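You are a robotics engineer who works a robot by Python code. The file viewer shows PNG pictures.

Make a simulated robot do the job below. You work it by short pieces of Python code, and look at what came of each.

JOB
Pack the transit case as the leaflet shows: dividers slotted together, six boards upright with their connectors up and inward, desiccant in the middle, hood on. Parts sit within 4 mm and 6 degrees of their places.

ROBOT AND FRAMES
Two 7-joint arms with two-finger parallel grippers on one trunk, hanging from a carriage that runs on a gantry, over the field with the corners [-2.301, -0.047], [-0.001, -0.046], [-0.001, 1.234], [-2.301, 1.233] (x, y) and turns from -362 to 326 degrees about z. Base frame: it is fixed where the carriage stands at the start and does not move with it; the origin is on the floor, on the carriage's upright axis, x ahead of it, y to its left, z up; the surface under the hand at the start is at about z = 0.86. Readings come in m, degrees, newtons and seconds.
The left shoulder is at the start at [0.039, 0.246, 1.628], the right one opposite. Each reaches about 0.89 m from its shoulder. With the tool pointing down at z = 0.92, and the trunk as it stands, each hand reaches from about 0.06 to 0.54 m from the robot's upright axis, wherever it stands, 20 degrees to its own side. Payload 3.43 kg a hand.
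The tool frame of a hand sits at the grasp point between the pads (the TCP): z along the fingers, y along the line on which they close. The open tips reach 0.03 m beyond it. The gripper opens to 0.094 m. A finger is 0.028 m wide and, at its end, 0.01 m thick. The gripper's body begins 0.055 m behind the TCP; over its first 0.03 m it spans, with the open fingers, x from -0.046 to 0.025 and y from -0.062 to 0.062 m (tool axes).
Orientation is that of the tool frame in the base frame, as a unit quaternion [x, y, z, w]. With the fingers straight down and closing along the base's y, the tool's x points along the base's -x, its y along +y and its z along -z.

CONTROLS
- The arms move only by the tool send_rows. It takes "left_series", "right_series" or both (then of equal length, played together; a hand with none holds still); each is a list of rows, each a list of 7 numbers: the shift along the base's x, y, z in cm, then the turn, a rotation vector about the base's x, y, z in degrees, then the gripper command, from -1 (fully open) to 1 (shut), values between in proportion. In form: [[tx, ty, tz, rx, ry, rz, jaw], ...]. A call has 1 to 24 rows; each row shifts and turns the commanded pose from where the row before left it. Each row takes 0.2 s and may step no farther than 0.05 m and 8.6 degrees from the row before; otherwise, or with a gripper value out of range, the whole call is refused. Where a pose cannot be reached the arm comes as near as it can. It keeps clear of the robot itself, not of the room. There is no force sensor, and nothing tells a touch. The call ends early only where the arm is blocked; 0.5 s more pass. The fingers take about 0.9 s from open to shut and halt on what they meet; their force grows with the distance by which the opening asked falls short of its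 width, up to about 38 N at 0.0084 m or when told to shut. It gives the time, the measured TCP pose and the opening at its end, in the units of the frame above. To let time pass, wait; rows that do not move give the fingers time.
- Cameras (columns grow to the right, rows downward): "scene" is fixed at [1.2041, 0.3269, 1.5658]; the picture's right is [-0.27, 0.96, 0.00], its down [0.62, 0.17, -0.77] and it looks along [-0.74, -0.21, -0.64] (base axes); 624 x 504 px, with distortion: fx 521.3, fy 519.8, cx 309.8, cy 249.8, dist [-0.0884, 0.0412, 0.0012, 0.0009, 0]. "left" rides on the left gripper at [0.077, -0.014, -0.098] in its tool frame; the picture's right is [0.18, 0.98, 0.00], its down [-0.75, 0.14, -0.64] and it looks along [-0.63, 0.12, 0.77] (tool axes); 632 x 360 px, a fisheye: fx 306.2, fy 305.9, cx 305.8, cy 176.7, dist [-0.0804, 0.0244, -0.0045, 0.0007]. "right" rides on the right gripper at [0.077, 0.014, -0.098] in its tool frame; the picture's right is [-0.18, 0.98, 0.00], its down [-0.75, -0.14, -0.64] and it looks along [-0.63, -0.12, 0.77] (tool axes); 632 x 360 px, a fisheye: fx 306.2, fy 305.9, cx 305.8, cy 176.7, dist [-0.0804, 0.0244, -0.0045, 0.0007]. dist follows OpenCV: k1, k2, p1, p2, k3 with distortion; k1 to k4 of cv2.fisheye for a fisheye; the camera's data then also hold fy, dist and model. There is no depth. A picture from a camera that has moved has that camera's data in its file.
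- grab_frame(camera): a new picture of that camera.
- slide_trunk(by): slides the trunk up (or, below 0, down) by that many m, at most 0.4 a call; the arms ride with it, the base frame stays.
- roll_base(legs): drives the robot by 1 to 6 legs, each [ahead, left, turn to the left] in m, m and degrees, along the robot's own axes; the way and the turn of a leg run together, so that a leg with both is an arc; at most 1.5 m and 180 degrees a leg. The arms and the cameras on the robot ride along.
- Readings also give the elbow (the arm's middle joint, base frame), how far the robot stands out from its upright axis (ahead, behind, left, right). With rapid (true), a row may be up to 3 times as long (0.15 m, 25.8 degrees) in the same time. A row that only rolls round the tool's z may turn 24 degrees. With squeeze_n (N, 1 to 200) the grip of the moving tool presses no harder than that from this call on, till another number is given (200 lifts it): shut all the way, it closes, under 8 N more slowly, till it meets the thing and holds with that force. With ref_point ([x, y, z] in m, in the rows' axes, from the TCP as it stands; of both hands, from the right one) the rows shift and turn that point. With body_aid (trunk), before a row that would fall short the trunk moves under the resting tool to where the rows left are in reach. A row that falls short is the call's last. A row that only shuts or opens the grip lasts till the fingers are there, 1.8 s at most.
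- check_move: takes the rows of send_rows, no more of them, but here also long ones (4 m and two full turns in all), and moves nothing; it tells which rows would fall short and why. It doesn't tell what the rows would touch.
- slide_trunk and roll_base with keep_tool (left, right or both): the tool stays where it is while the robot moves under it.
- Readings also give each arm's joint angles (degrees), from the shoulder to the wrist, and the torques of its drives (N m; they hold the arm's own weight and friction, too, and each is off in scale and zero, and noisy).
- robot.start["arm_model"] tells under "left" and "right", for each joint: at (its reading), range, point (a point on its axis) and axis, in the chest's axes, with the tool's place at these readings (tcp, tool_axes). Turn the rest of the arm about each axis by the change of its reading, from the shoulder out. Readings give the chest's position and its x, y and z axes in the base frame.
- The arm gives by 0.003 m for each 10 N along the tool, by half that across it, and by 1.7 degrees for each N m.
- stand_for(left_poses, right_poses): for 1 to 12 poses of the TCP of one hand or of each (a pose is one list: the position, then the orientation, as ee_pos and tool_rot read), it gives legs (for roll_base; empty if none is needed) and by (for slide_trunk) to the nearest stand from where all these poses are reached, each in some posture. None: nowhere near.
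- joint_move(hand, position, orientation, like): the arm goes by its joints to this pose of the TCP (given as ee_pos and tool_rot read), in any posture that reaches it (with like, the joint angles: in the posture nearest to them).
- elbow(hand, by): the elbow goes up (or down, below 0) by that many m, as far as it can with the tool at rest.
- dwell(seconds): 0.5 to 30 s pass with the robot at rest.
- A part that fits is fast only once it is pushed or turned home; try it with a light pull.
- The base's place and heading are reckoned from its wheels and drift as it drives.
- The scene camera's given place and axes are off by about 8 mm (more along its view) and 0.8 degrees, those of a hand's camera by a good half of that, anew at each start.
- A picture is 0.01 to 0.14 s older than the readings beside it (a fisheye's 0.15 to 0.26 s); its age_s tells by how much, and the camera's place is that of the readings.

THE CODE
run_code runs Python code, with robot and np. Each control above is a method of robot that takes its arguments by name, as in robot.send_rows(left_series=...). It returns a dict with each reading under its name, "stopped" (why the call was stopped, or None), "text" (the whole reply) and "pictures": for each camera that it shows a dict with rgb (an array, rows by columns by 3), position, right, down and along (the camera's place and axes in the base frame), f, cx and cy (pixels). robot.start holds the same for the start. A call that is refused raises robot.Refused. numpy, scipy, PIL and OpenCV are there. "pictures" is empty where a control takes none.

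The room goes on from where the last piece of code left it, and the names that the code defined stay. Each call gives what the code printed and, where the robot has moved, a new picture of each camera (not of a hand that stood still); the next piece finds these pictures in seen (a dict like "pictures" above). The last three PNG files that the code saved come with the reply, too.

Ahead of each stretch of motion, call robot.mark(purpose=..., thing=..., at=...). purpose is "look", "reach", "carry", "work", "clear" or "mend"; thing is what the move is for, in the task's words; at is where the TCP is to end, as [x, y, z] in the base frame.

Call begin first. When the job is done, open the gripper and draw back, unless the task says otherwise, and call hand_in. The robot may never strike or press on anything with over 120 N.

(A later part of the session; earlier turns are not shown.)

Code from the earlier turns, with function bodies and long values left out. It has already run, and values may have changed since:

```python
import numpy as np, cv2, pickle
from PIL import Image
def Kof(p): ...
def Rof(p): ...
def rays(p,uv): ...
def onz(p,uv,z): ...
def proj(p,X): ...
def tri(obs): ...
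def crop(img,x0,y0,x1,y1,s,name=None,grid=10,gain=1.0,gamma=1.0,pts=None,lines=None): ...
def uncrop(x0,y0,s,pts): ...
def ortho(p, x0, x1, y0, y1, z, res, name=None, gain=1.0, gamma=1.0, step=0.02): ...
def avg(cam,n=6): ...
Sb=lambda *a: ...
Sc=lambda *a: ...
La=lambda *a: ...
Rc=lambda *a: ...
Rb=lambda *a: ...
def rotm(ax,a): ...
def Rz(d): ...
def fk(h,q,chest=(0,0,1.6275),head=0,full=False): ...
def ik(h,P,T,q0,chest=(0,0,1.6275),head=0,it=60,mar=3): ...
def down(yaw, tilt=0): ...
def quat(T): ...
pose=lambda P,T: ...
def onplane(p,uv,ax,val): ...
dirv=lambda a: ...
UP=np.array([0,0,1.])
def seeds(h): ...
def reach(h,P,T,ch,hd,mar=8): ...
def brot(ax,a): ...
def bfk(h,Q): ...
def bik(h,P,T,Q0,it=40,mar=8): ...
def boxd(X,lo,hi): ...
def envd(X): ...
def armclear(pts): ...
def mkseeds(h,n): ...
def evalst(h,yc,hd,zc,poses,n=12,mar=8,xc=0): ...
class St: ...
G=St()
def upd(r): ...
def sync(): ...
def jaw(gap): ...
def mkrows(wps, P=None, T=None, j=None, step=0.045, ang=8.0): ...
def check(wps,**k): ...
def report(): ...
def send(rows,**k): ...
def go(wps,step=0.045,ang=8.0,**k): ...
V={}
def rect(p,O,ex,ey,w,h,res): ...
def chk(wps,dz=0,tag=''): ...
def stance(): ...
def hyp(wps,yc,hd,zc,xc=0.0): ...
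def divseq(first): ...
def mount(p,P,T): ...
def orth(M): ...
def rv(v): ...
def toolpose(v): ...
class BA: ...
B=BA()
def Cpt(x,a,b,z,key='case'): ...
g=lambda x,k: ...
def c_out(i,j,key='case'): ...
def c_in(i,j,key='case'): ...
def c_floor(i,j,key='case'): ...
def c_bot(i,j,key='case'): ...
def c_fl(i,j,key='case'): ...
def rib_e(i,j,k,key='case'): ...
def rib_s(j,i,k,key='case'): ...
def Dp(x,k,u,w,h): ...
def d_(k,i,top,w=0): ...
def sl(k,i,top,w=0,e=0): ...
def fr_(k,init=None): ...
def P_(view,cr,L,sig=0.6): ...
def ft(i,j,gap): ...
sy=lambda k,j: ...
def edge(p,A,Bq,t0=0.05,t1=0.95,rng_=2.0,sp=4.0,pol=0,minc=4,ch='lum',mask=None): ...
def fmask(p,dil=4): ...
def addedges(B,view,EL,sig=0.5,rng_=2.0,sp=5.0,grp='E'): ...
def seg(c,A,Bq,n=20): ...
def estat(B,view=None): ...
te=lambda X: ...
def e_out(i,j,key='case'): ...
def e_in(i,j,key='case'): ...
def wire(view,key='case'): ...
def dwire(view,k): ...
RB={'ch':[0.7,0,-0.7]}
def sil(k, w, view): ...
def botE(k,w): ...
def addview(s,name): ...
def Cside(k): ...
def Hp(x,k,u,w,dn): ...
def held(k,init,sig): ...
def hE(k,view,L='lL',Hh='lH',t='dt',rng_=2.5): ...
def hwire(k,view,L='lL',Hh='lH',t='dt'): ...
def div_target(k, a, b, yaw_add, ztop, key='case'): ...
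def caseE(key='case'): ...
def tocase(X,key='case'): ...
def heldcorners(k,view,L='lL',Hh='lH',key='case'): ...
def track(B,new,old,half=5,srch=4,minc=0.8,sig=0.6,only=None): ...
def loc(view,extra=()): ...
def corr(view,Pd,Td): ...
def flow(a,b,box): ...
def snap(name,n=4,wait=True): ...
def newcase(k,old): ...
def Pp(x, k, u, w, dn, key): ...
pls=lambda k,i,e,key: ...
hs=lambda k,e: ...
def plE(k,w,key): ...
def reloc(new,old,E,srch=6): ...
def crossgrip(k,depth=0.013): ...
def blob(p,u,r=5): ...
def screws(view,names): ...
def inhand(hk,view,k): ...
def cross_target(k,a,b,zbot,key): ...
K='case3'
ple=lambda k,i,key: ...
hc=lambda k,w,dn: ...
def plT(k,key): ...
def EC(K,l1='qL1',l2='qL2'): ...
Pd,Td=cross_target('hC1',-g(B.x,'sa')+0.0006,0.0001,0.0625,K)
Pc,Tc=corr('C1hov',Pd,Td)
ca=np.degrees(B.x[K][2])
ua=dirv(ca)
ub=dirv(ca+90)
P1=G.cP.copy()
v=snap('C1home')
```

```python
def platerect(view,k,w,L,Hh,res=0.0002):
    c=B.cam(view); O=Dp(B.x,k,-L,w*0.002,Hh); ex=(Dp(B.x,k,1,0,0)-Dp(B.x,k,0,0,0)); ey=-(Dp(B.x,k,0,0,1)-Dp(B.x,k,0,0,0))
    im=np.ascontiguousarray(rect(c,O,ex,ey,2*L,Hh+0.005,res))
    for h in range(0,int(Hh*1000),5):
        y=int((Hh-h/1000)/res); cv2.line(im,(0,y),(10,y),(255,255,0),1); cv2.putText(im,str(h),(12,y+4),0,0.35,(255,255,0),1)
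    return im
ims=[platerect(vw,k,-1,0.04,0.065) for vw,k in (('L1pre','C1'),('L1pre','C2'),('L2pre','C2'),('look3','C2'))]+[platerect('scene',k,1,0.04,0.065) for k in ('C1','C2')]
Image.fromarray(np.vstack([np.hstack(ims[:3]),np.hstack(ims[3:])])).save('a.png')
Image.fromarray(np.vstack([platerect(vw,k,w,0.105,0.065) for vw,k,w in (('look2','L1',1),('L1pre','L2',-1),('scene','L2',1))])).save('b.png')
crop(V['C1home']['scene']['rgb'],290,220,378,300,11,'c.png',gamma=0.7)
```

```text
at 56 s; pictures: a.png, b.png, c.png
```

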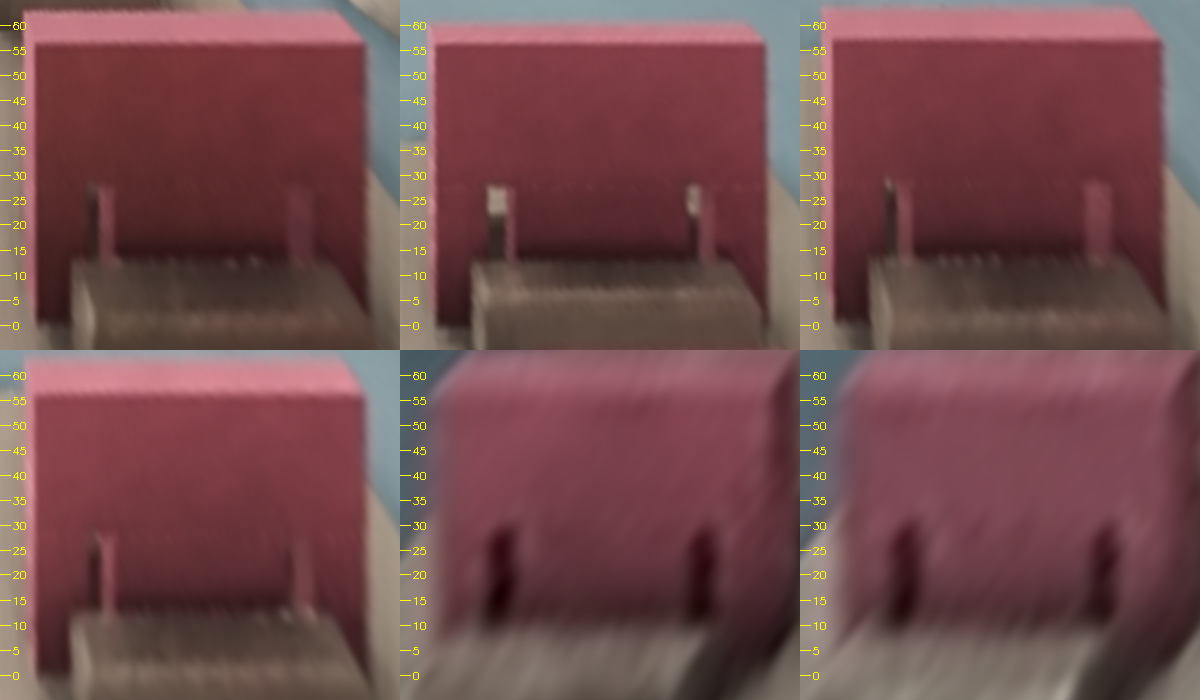

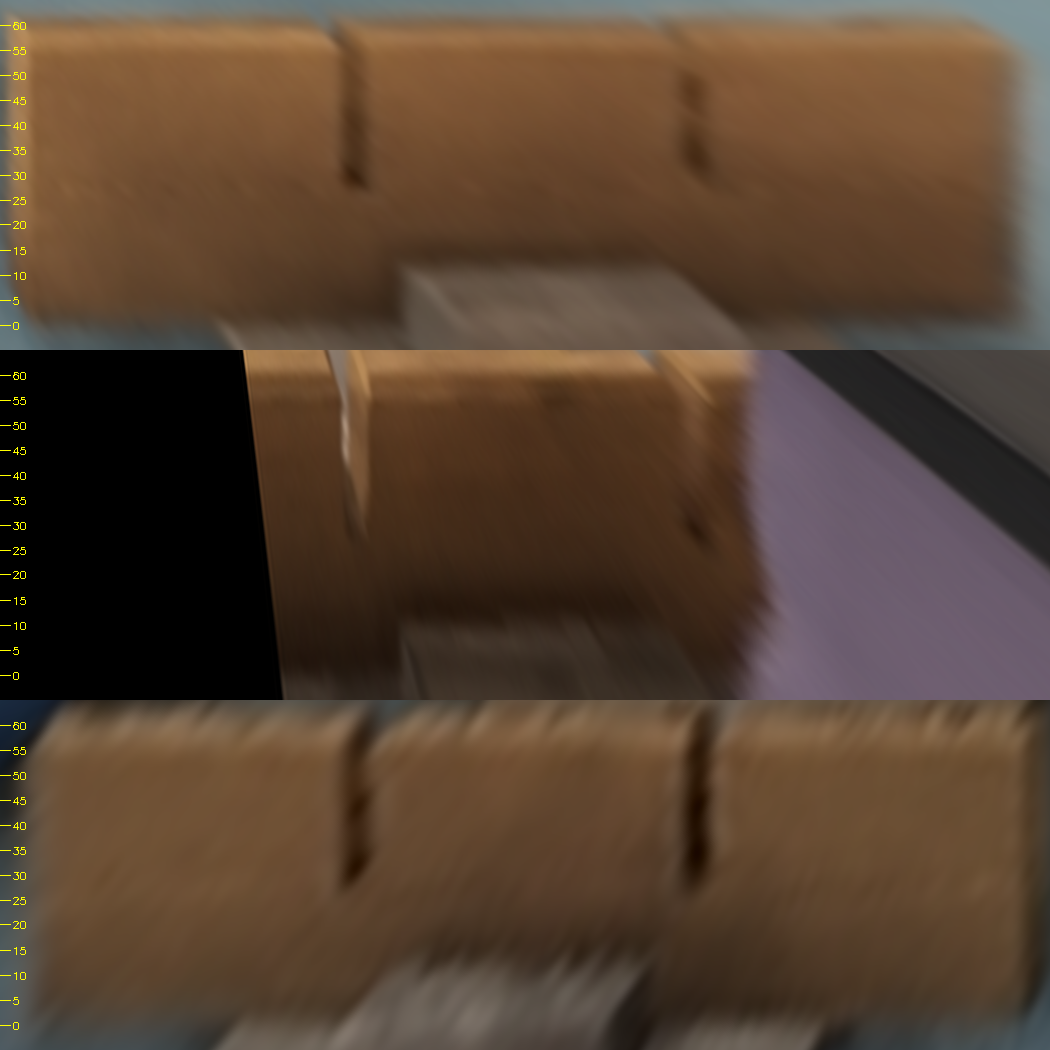

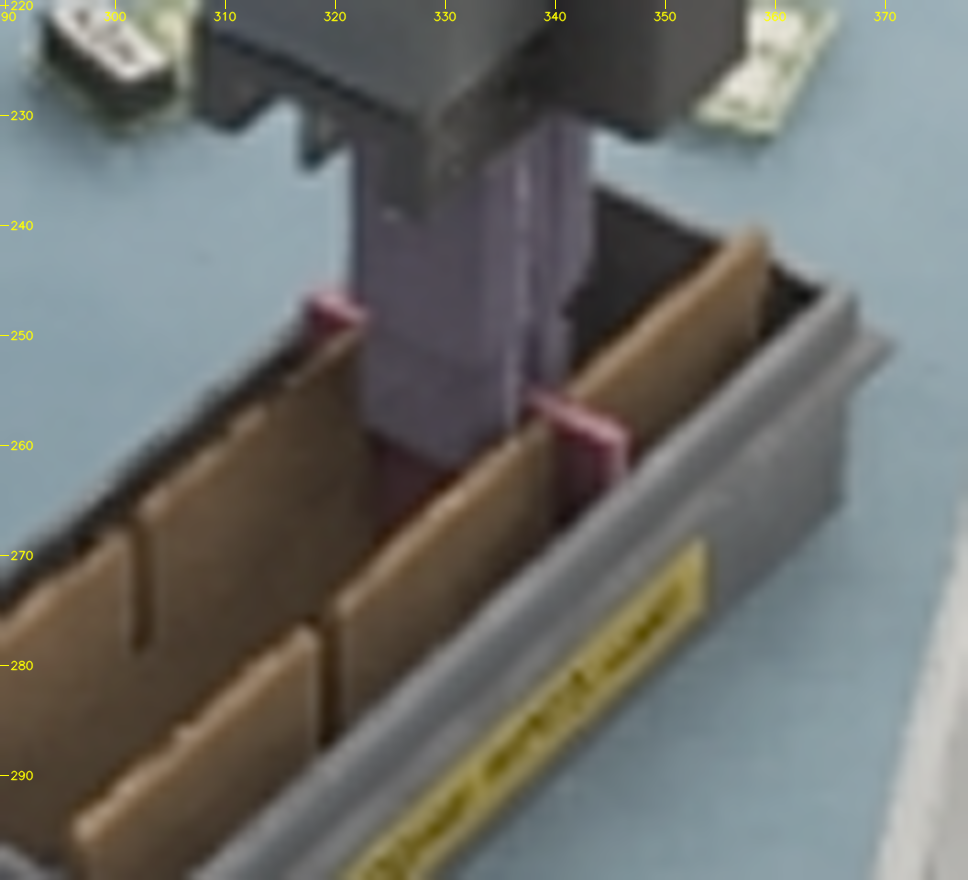

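```python
robot.mark(purpose='work',thing='cross divider',at=list(map(float,G.P-UP*0.0035)))
go([(G.cP-UP*0.006+ub*0.0005,None,None,0.002)]); v=snap('C1press'); report()
reloc('C1press','C1home',EC(K)); print(heldcorners('hC1','C1press','xL','xH',key=K))
print('slip',flow(V['C1home']['hand']['rgb'],v['hand']['rgb'],(284,62,304,80)))
crop(v['hand']['rgb'],180,20,420,200,5,'b.png',grid=20,gamma=0.7)
crop(v['scene']['rgb'],290,220,378,300,9,'c.png',gamma=0.7)
```

```text
t 57.0 stopped None P [0.4387 0.1616 0.9392] err mm [ 0.9  0.6 11.3] deg [-0.08  0.35  0.08] gap 0.0028 q [-46.6  32.6   9.5  99.1 -41.4 -42.4  55.8] elbow [0.3765, -0.0829, 1.3656] tau [-5.49, 4.85, 2.47, -2.09, 1.1, 0.1, -0.16]
t 57.5 stopped None P [0.4387 0.1617 0.9392] err mm [ 0.9  0.7 11.3] deg [0.08 0.32 0.08] gap 0.0028 q [-46.6  32.6   9.5  99.1 -41.4 -42.5  55.8] elbow [0.3765, -0.0829, 1.3656] tau [-6.02, 5.54, 2.51, -0.89, 1.17, 0.13, -0.05]
tracked 16 [-0.72  0.95  0.98]
d_C1press [-0.8 -0.5  0.5 -3.   2.7  2.8] +- [0.1 0.1 0.1 1.3 1.2 0.8]
[[-33.4962 -33.8506   7.5388]
 [-33.9067  32.6723   7.1673]
 [-33.2128 -33.5336  63.9754]
 [-33.6234  32.9892  63.6039]]
slip (array([-0.  ,  0.03], dtype=float32), 0.997)
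at 58 s; pictures: scene, b.png, c.png
```

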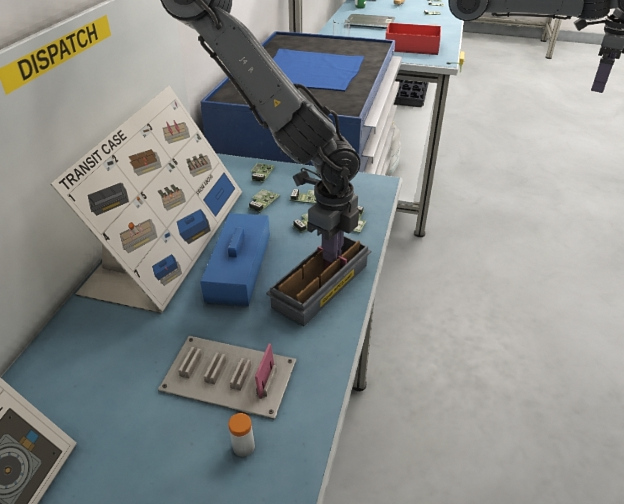

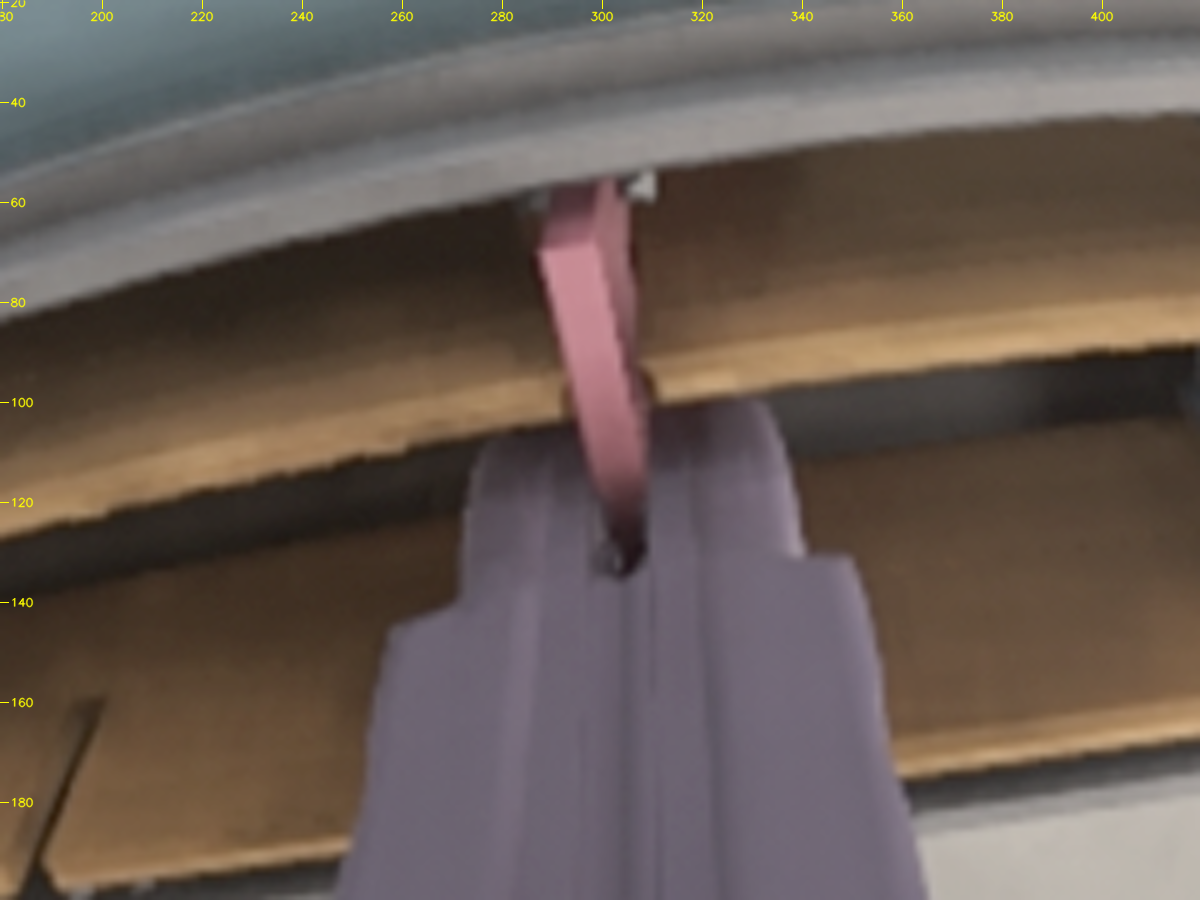

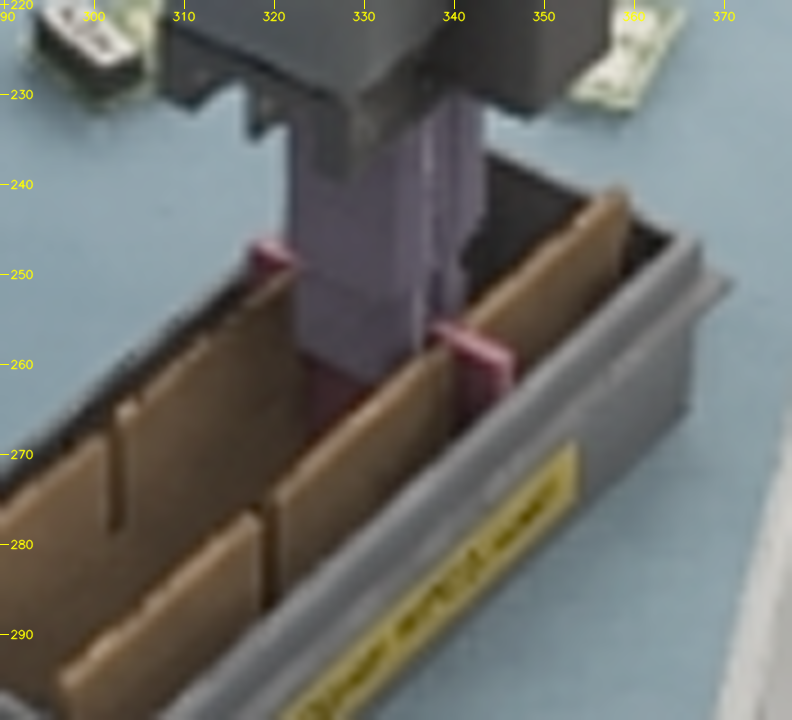

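```python
def caserect(view,b,key,a0=-0.105,a1=0.105,z1=0.07,res=0.00015,gain=1.6):
    c=dict(B.cam(view)); c['rgb']=np.clip(c['rgb']*gain,0,255).astype(np.uint8); O=Cpt(B.x,a0,b,z1,key); ex=Cpt(B.x,1,0,0,key)-Cpt(B.x,0,0,0,key)
    im=np.ascontiguousarray(rect(c,O,ex,[0,0,-1],a1-a0,z1+0.003,res))
    for h in range(0,int(z1*1000),5):
        y=int((z1-h/1000)/res); cv2.line(im,(0,y),(10,y),(255,255,0),1); cv2.putText(im,str(h),(12,y+4),0,0.35,(255,255,0),1)
    return im
Image.fromarray(np.vstack([caserect('C1hov',0.0183,K),caserect('C1home',0.0183,K),caserect('L2home',-0.0187,'case2')])).save('a.png')
Image.fromarray(np.vstack([caserect('C1hov',-0.0219,K),caserect('C1home',-0.0219,K),caserect('scene_C1press',-0.0179,K)])).save('b.png')
```

```text
at 58 s; pictures: a.png, b.png
```

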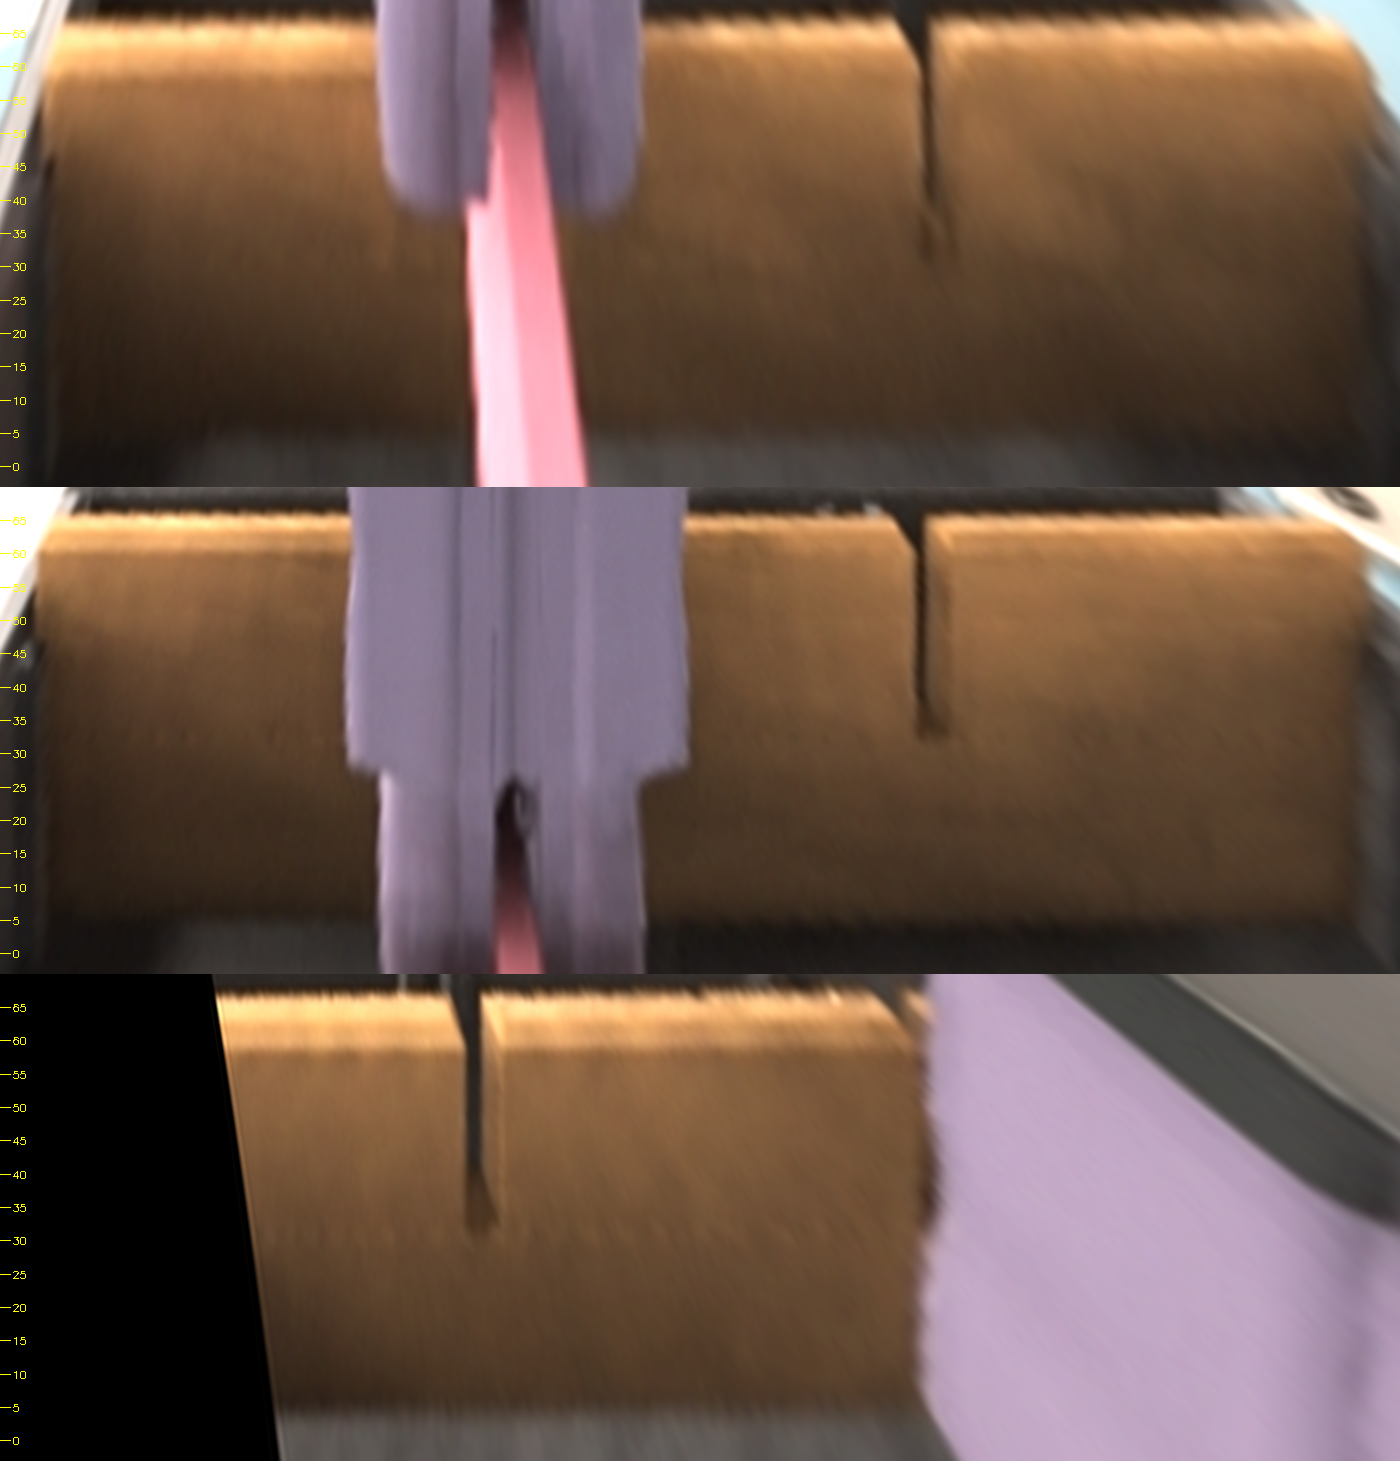

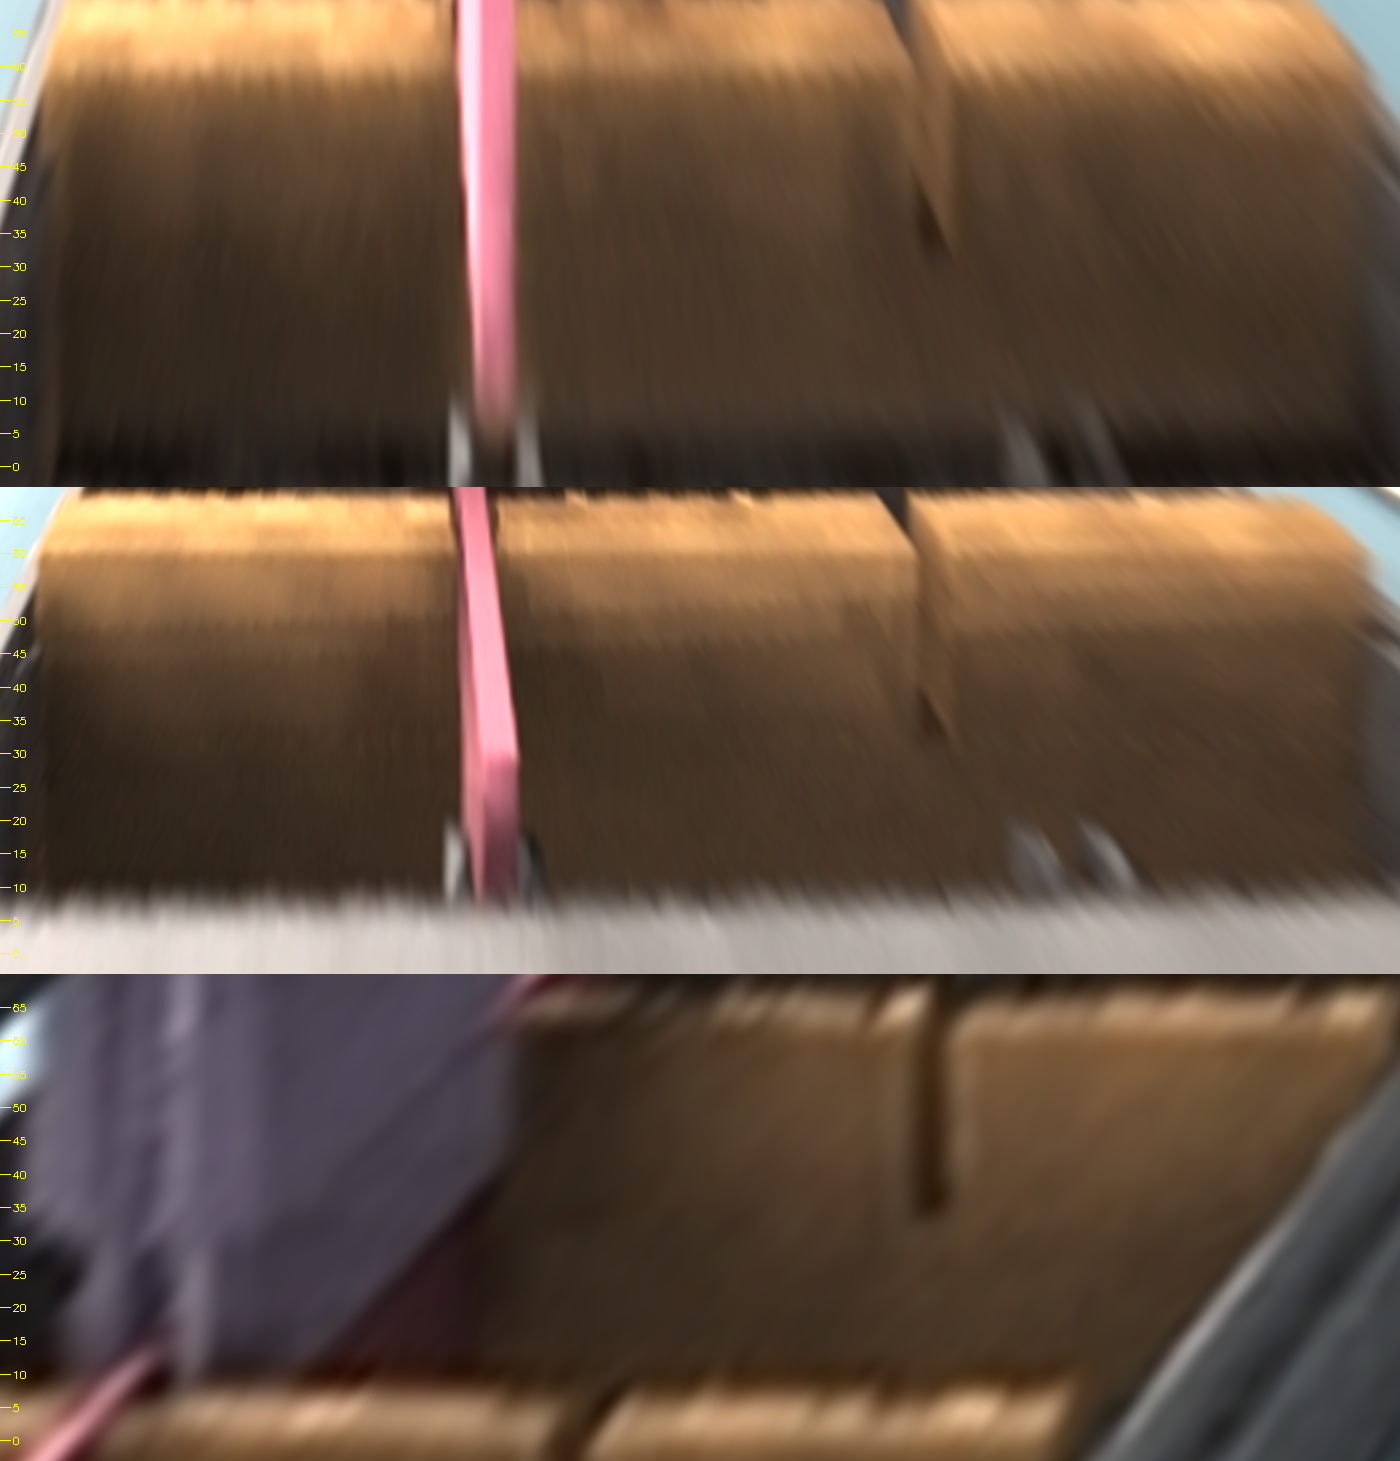

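```python
v=V['C1press']; v['scene']=avg('scene',12)[0]
c=B.cam('scene_C1press'); x=B.x
def topring(a,z): return proj(c,[Cpt(x,a+i*0.002,j*0.0333,z,K) for i,j in ((-1,-1),(-1,1),(1,1),(1,-1),(-1,-1))])
def longtop(k): return proj(c,[Pp(x,k,i*0.099,j*0.002,0,K) for i,j in ((-1,-1),(-1,1),(1,1),(1,-1),(-1,-1))])
ims=[crop(c['rgb'],312,236,364,272,13,None,gamma=0.7,lines=L) for L in (None,[topring(-0.0335,0.0605),longtop('qL2')],[topring(-0.0335,0.0638),longtop('qL2')],wire('scene_C1press',K))]
Image.fromarray(np.vstack([np.hstack(ims[:2]),np.hstack(ims[2:])])).save('a.png')
```

```text
at 58 s; pictures: a.png
```

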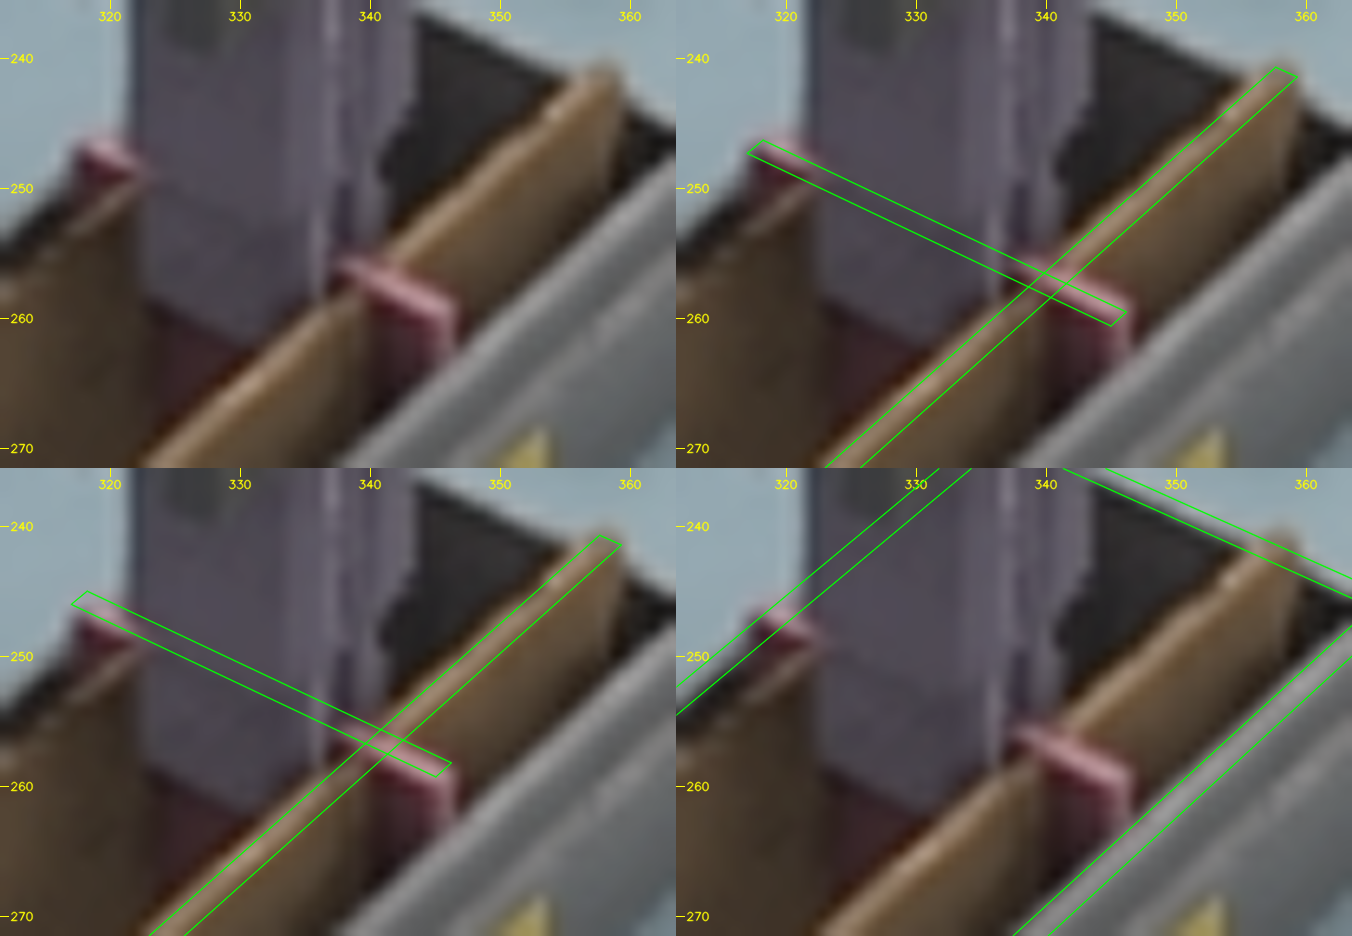

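```python
robot.mark(purpose='clear',thing='cross divider',at=list(map(float,G.P+UP*0.04)))
P1=G.cP+UP*0.0105
go([(P1,None,None,0.0055),(None,None,jaw(0.014))])
Pg,Tg=crossgrip('C2'); Pg=Pg+[0,-0.0005,-0.001]; print(Pg)
robot.mark(purpose='reach',thing='second cross divider',at=list(map(float,Pg)))
w=[(P1+UP*0.018,None,jaw(0.014)),(P1+UP*0.04+[0.01,0,0],None,jaw(0.024)),(Pg+UP*0.04+[-0.02,0.003,0],Tg,None),(Pg+UP*0.024,Tg,None),(Pg+UP*0.003,None,None,0.011),(Pg,None,None)]
r=check(w)
if 'every row' in r['text']:
    go(w); v=snap('C2pre',wait=False)
    crop(v['hand']['rgb'],180,0,520,250,4,'a.png',grid=20,gamma=0.8,lines=dwire('C2pre','C2'))
    crop(v['scene']['rgb'],260,220,378,332,8,'b.png',gamma=0.7)
```

```text
t 58.6 stopped None P [0.4383 0.1616 0.9395] err mm [0.5 0.6 1.1] deg [ 0.18 -0.44  0.24] gap 0.0139 q [-47.1  32.6   9.4  99.6 -40.2 -42.8  55.4] elbow [0.3774, -0.0834, 1.3662] tau [-6.42, 7.09, 5.21, 3.97, -0.12, 0.07, -0.05]
[0.719  0.1207 0.9381]
15 rows: every row is in reach
t 62.1 stopped None P [0.7188 0.1227 0.9394] err mm [-0.2  2.   1.3] deg [0.11 0.11 0.08] gap 0.024 q [-13.6  44.7  27.7  36.7 -55.8 -30.1  84.8] elbow [0.4762, 0.055, 1.3494] tau [-1.04, 18.85, 5.67, 3.2, -0.15, -0.03, 0.02]
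at 62 s; pictures: scene, right, a.png, b.png
```

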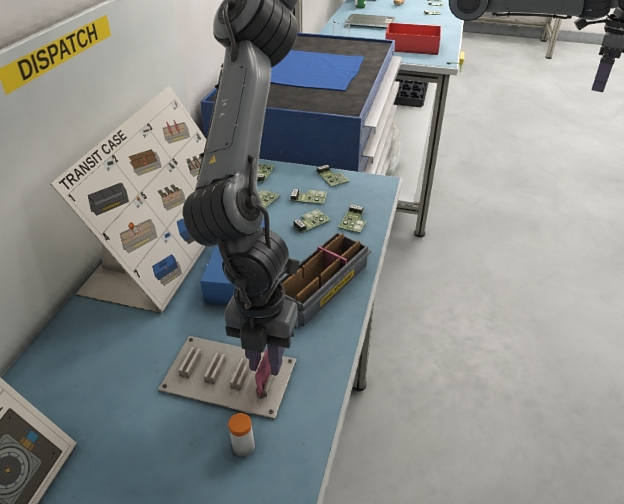

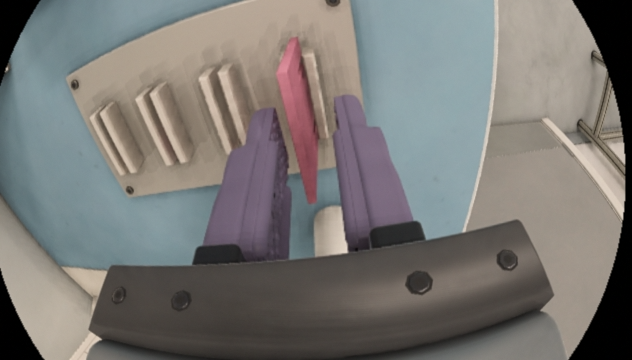

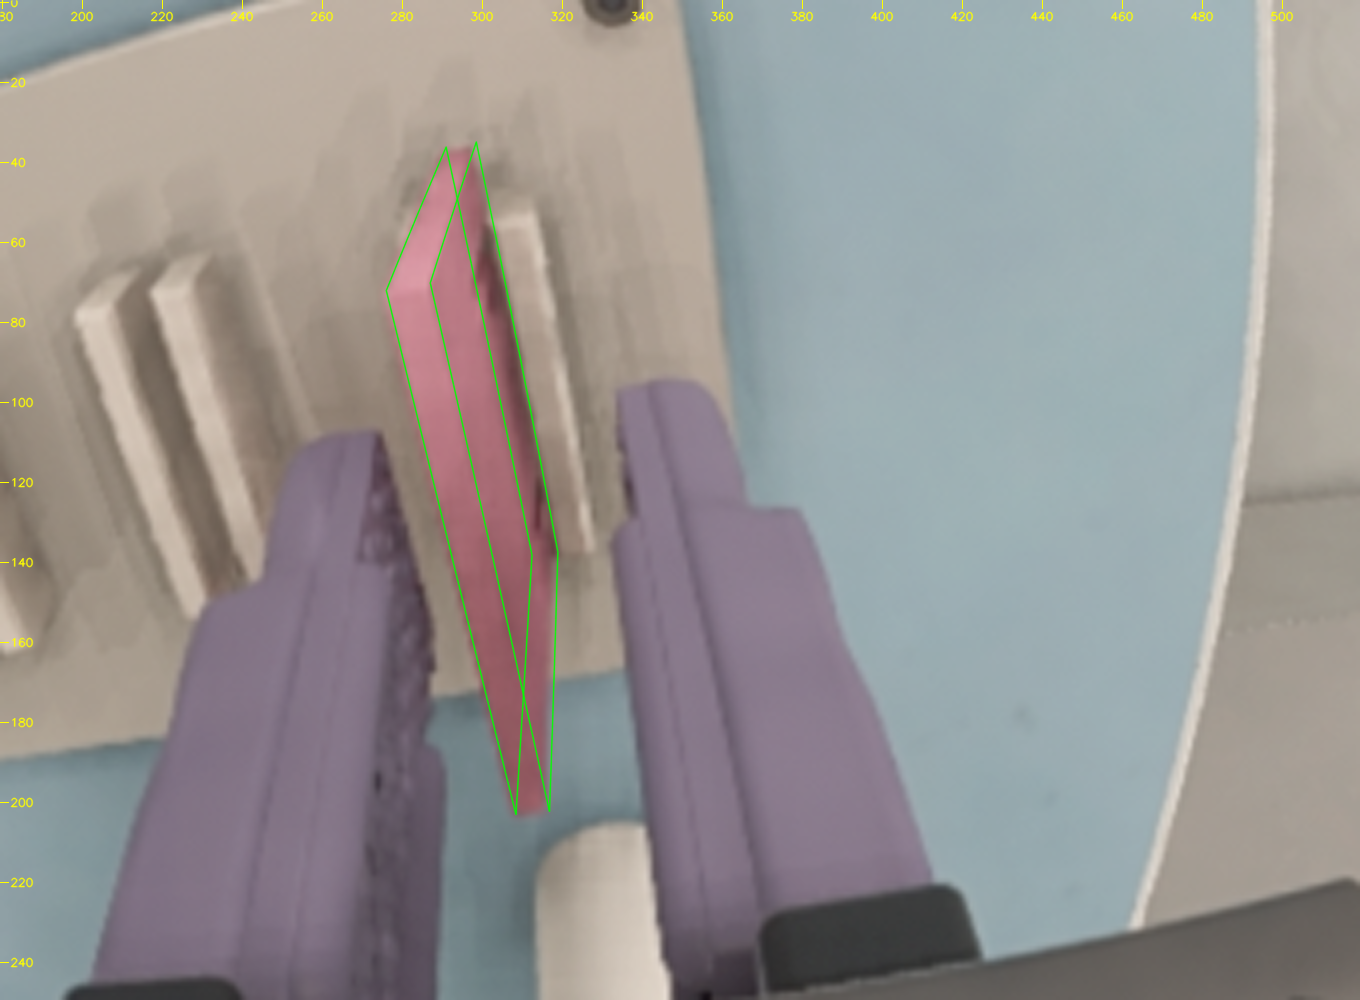

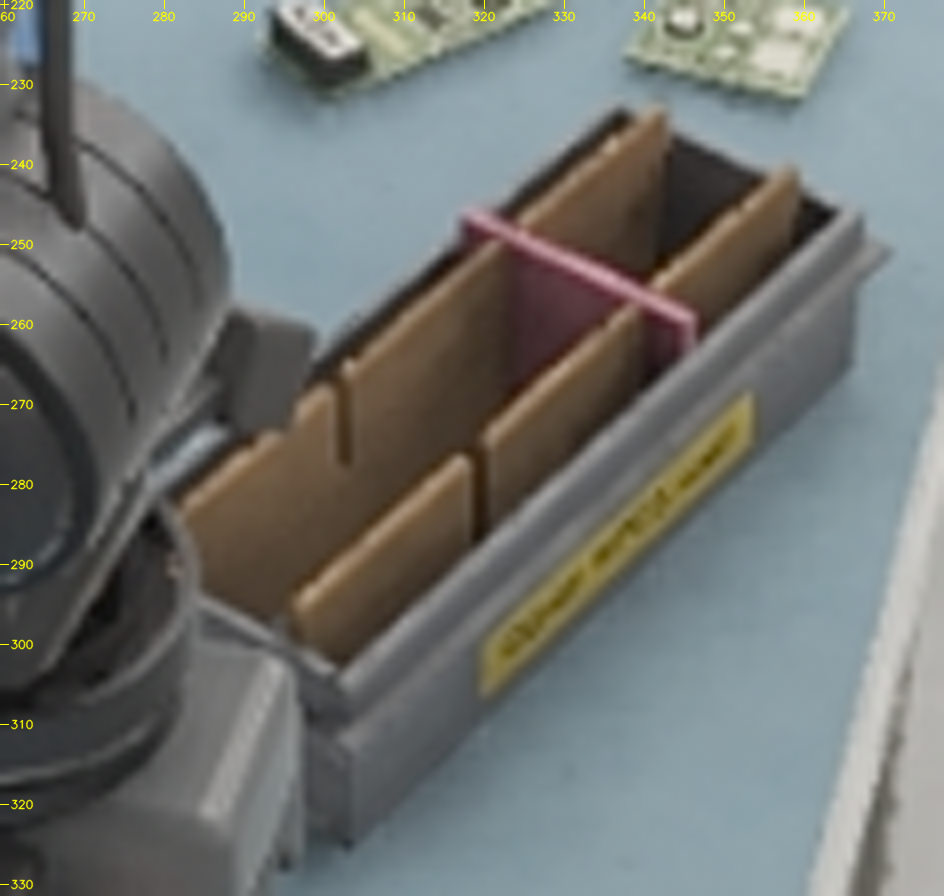

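```python
go([(G.cP+[0,-0.0014,0],None,None),(None,None,1.0)])
v=snap('C2grip',wait=False)
screws('C2grip',['snb','sfb']); addedges(B,'C2grip',[('te',te(0.66),te(0.9),RB)],rng_=3); loc('C2grip'); B.show(['d_C2grip'])
inhand('hC2','C2grip','C2')
Ph,Th=cross_target('hC2',g(B.x,'sa')+0.0006,-0.0005,0.0645,K); print(Ph)
robot.mark(purpose='carry',thing='second cross divider',at=list(map(float,Ph-UP*0.059)))
w=[(G.cP+UP*0.006,None,None),(G.cP+UP*0.025,None,None,0.02),(np.r_[G.cP[:2],1.008],None,None,0.045),(Ph+UP*0.014,Th,None,0.04),(Ph,Th,None,0.005)]
r=check(w)
if 'every row' in r['text']:
    go(w); v=snap('C2hov')
    crop(v['hand']['rgb'],140,0,500,200,4,'a.png',grid=20,gamma=0.7,lines=wire('C2hov',K)+hwire('hC2','C2hov','xL','xH','xt'))
    crop(v['hand']['rgb'],260,0,460,170,7,'b.png',grid=20,gamma=0.7)
```

```text
t 62.9 stopped None P [0.7183 0.1222 0.9386] err mm [-0.7  2.9  0.5] deg [0.11 0.11 0.08] gap 0.0025 q [-14.   44.6  27.9  37.1 -55.8 -30.   84.9] elbow [0.4778, 0.0501, 1.3477] tau [-0.54, 17.81, 5.36, 3.15, -0.23, 0.0, 0.02]
snb [74.4 84.1] [0.4 0.6]
sfb [130.  190.3] [0.3 0.1]
d_C2grip [-0.3  0.1  0.2 -0.  -0.1 -0.8] +- [0.5 0.4 0.3 2.1 2.3 2.5]
top in tool [-0.0005 -0.0002  0.0163] [-1.     -0.0006 -0.0012]
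[0.5    0.1346 0.9959]
15 rows: every row is in reach
t 66.3 stopped None P [0.5002 0.1376 0.9959] err mm [ 0.2  3.  -0. ] deg [-0.13 -0.15 -0.18] gap 0.0025 q [-52.6  33.9  25.9 103.  -56.1 -38.4  60.2] elbow [0.3887, -0.1016, 1.391] tau [-6.17, 7.25, 6.9, 3.94, -0.14, -0.06, -0.01]
at 67 s; pictures: scene, right, a.png, b.png
```

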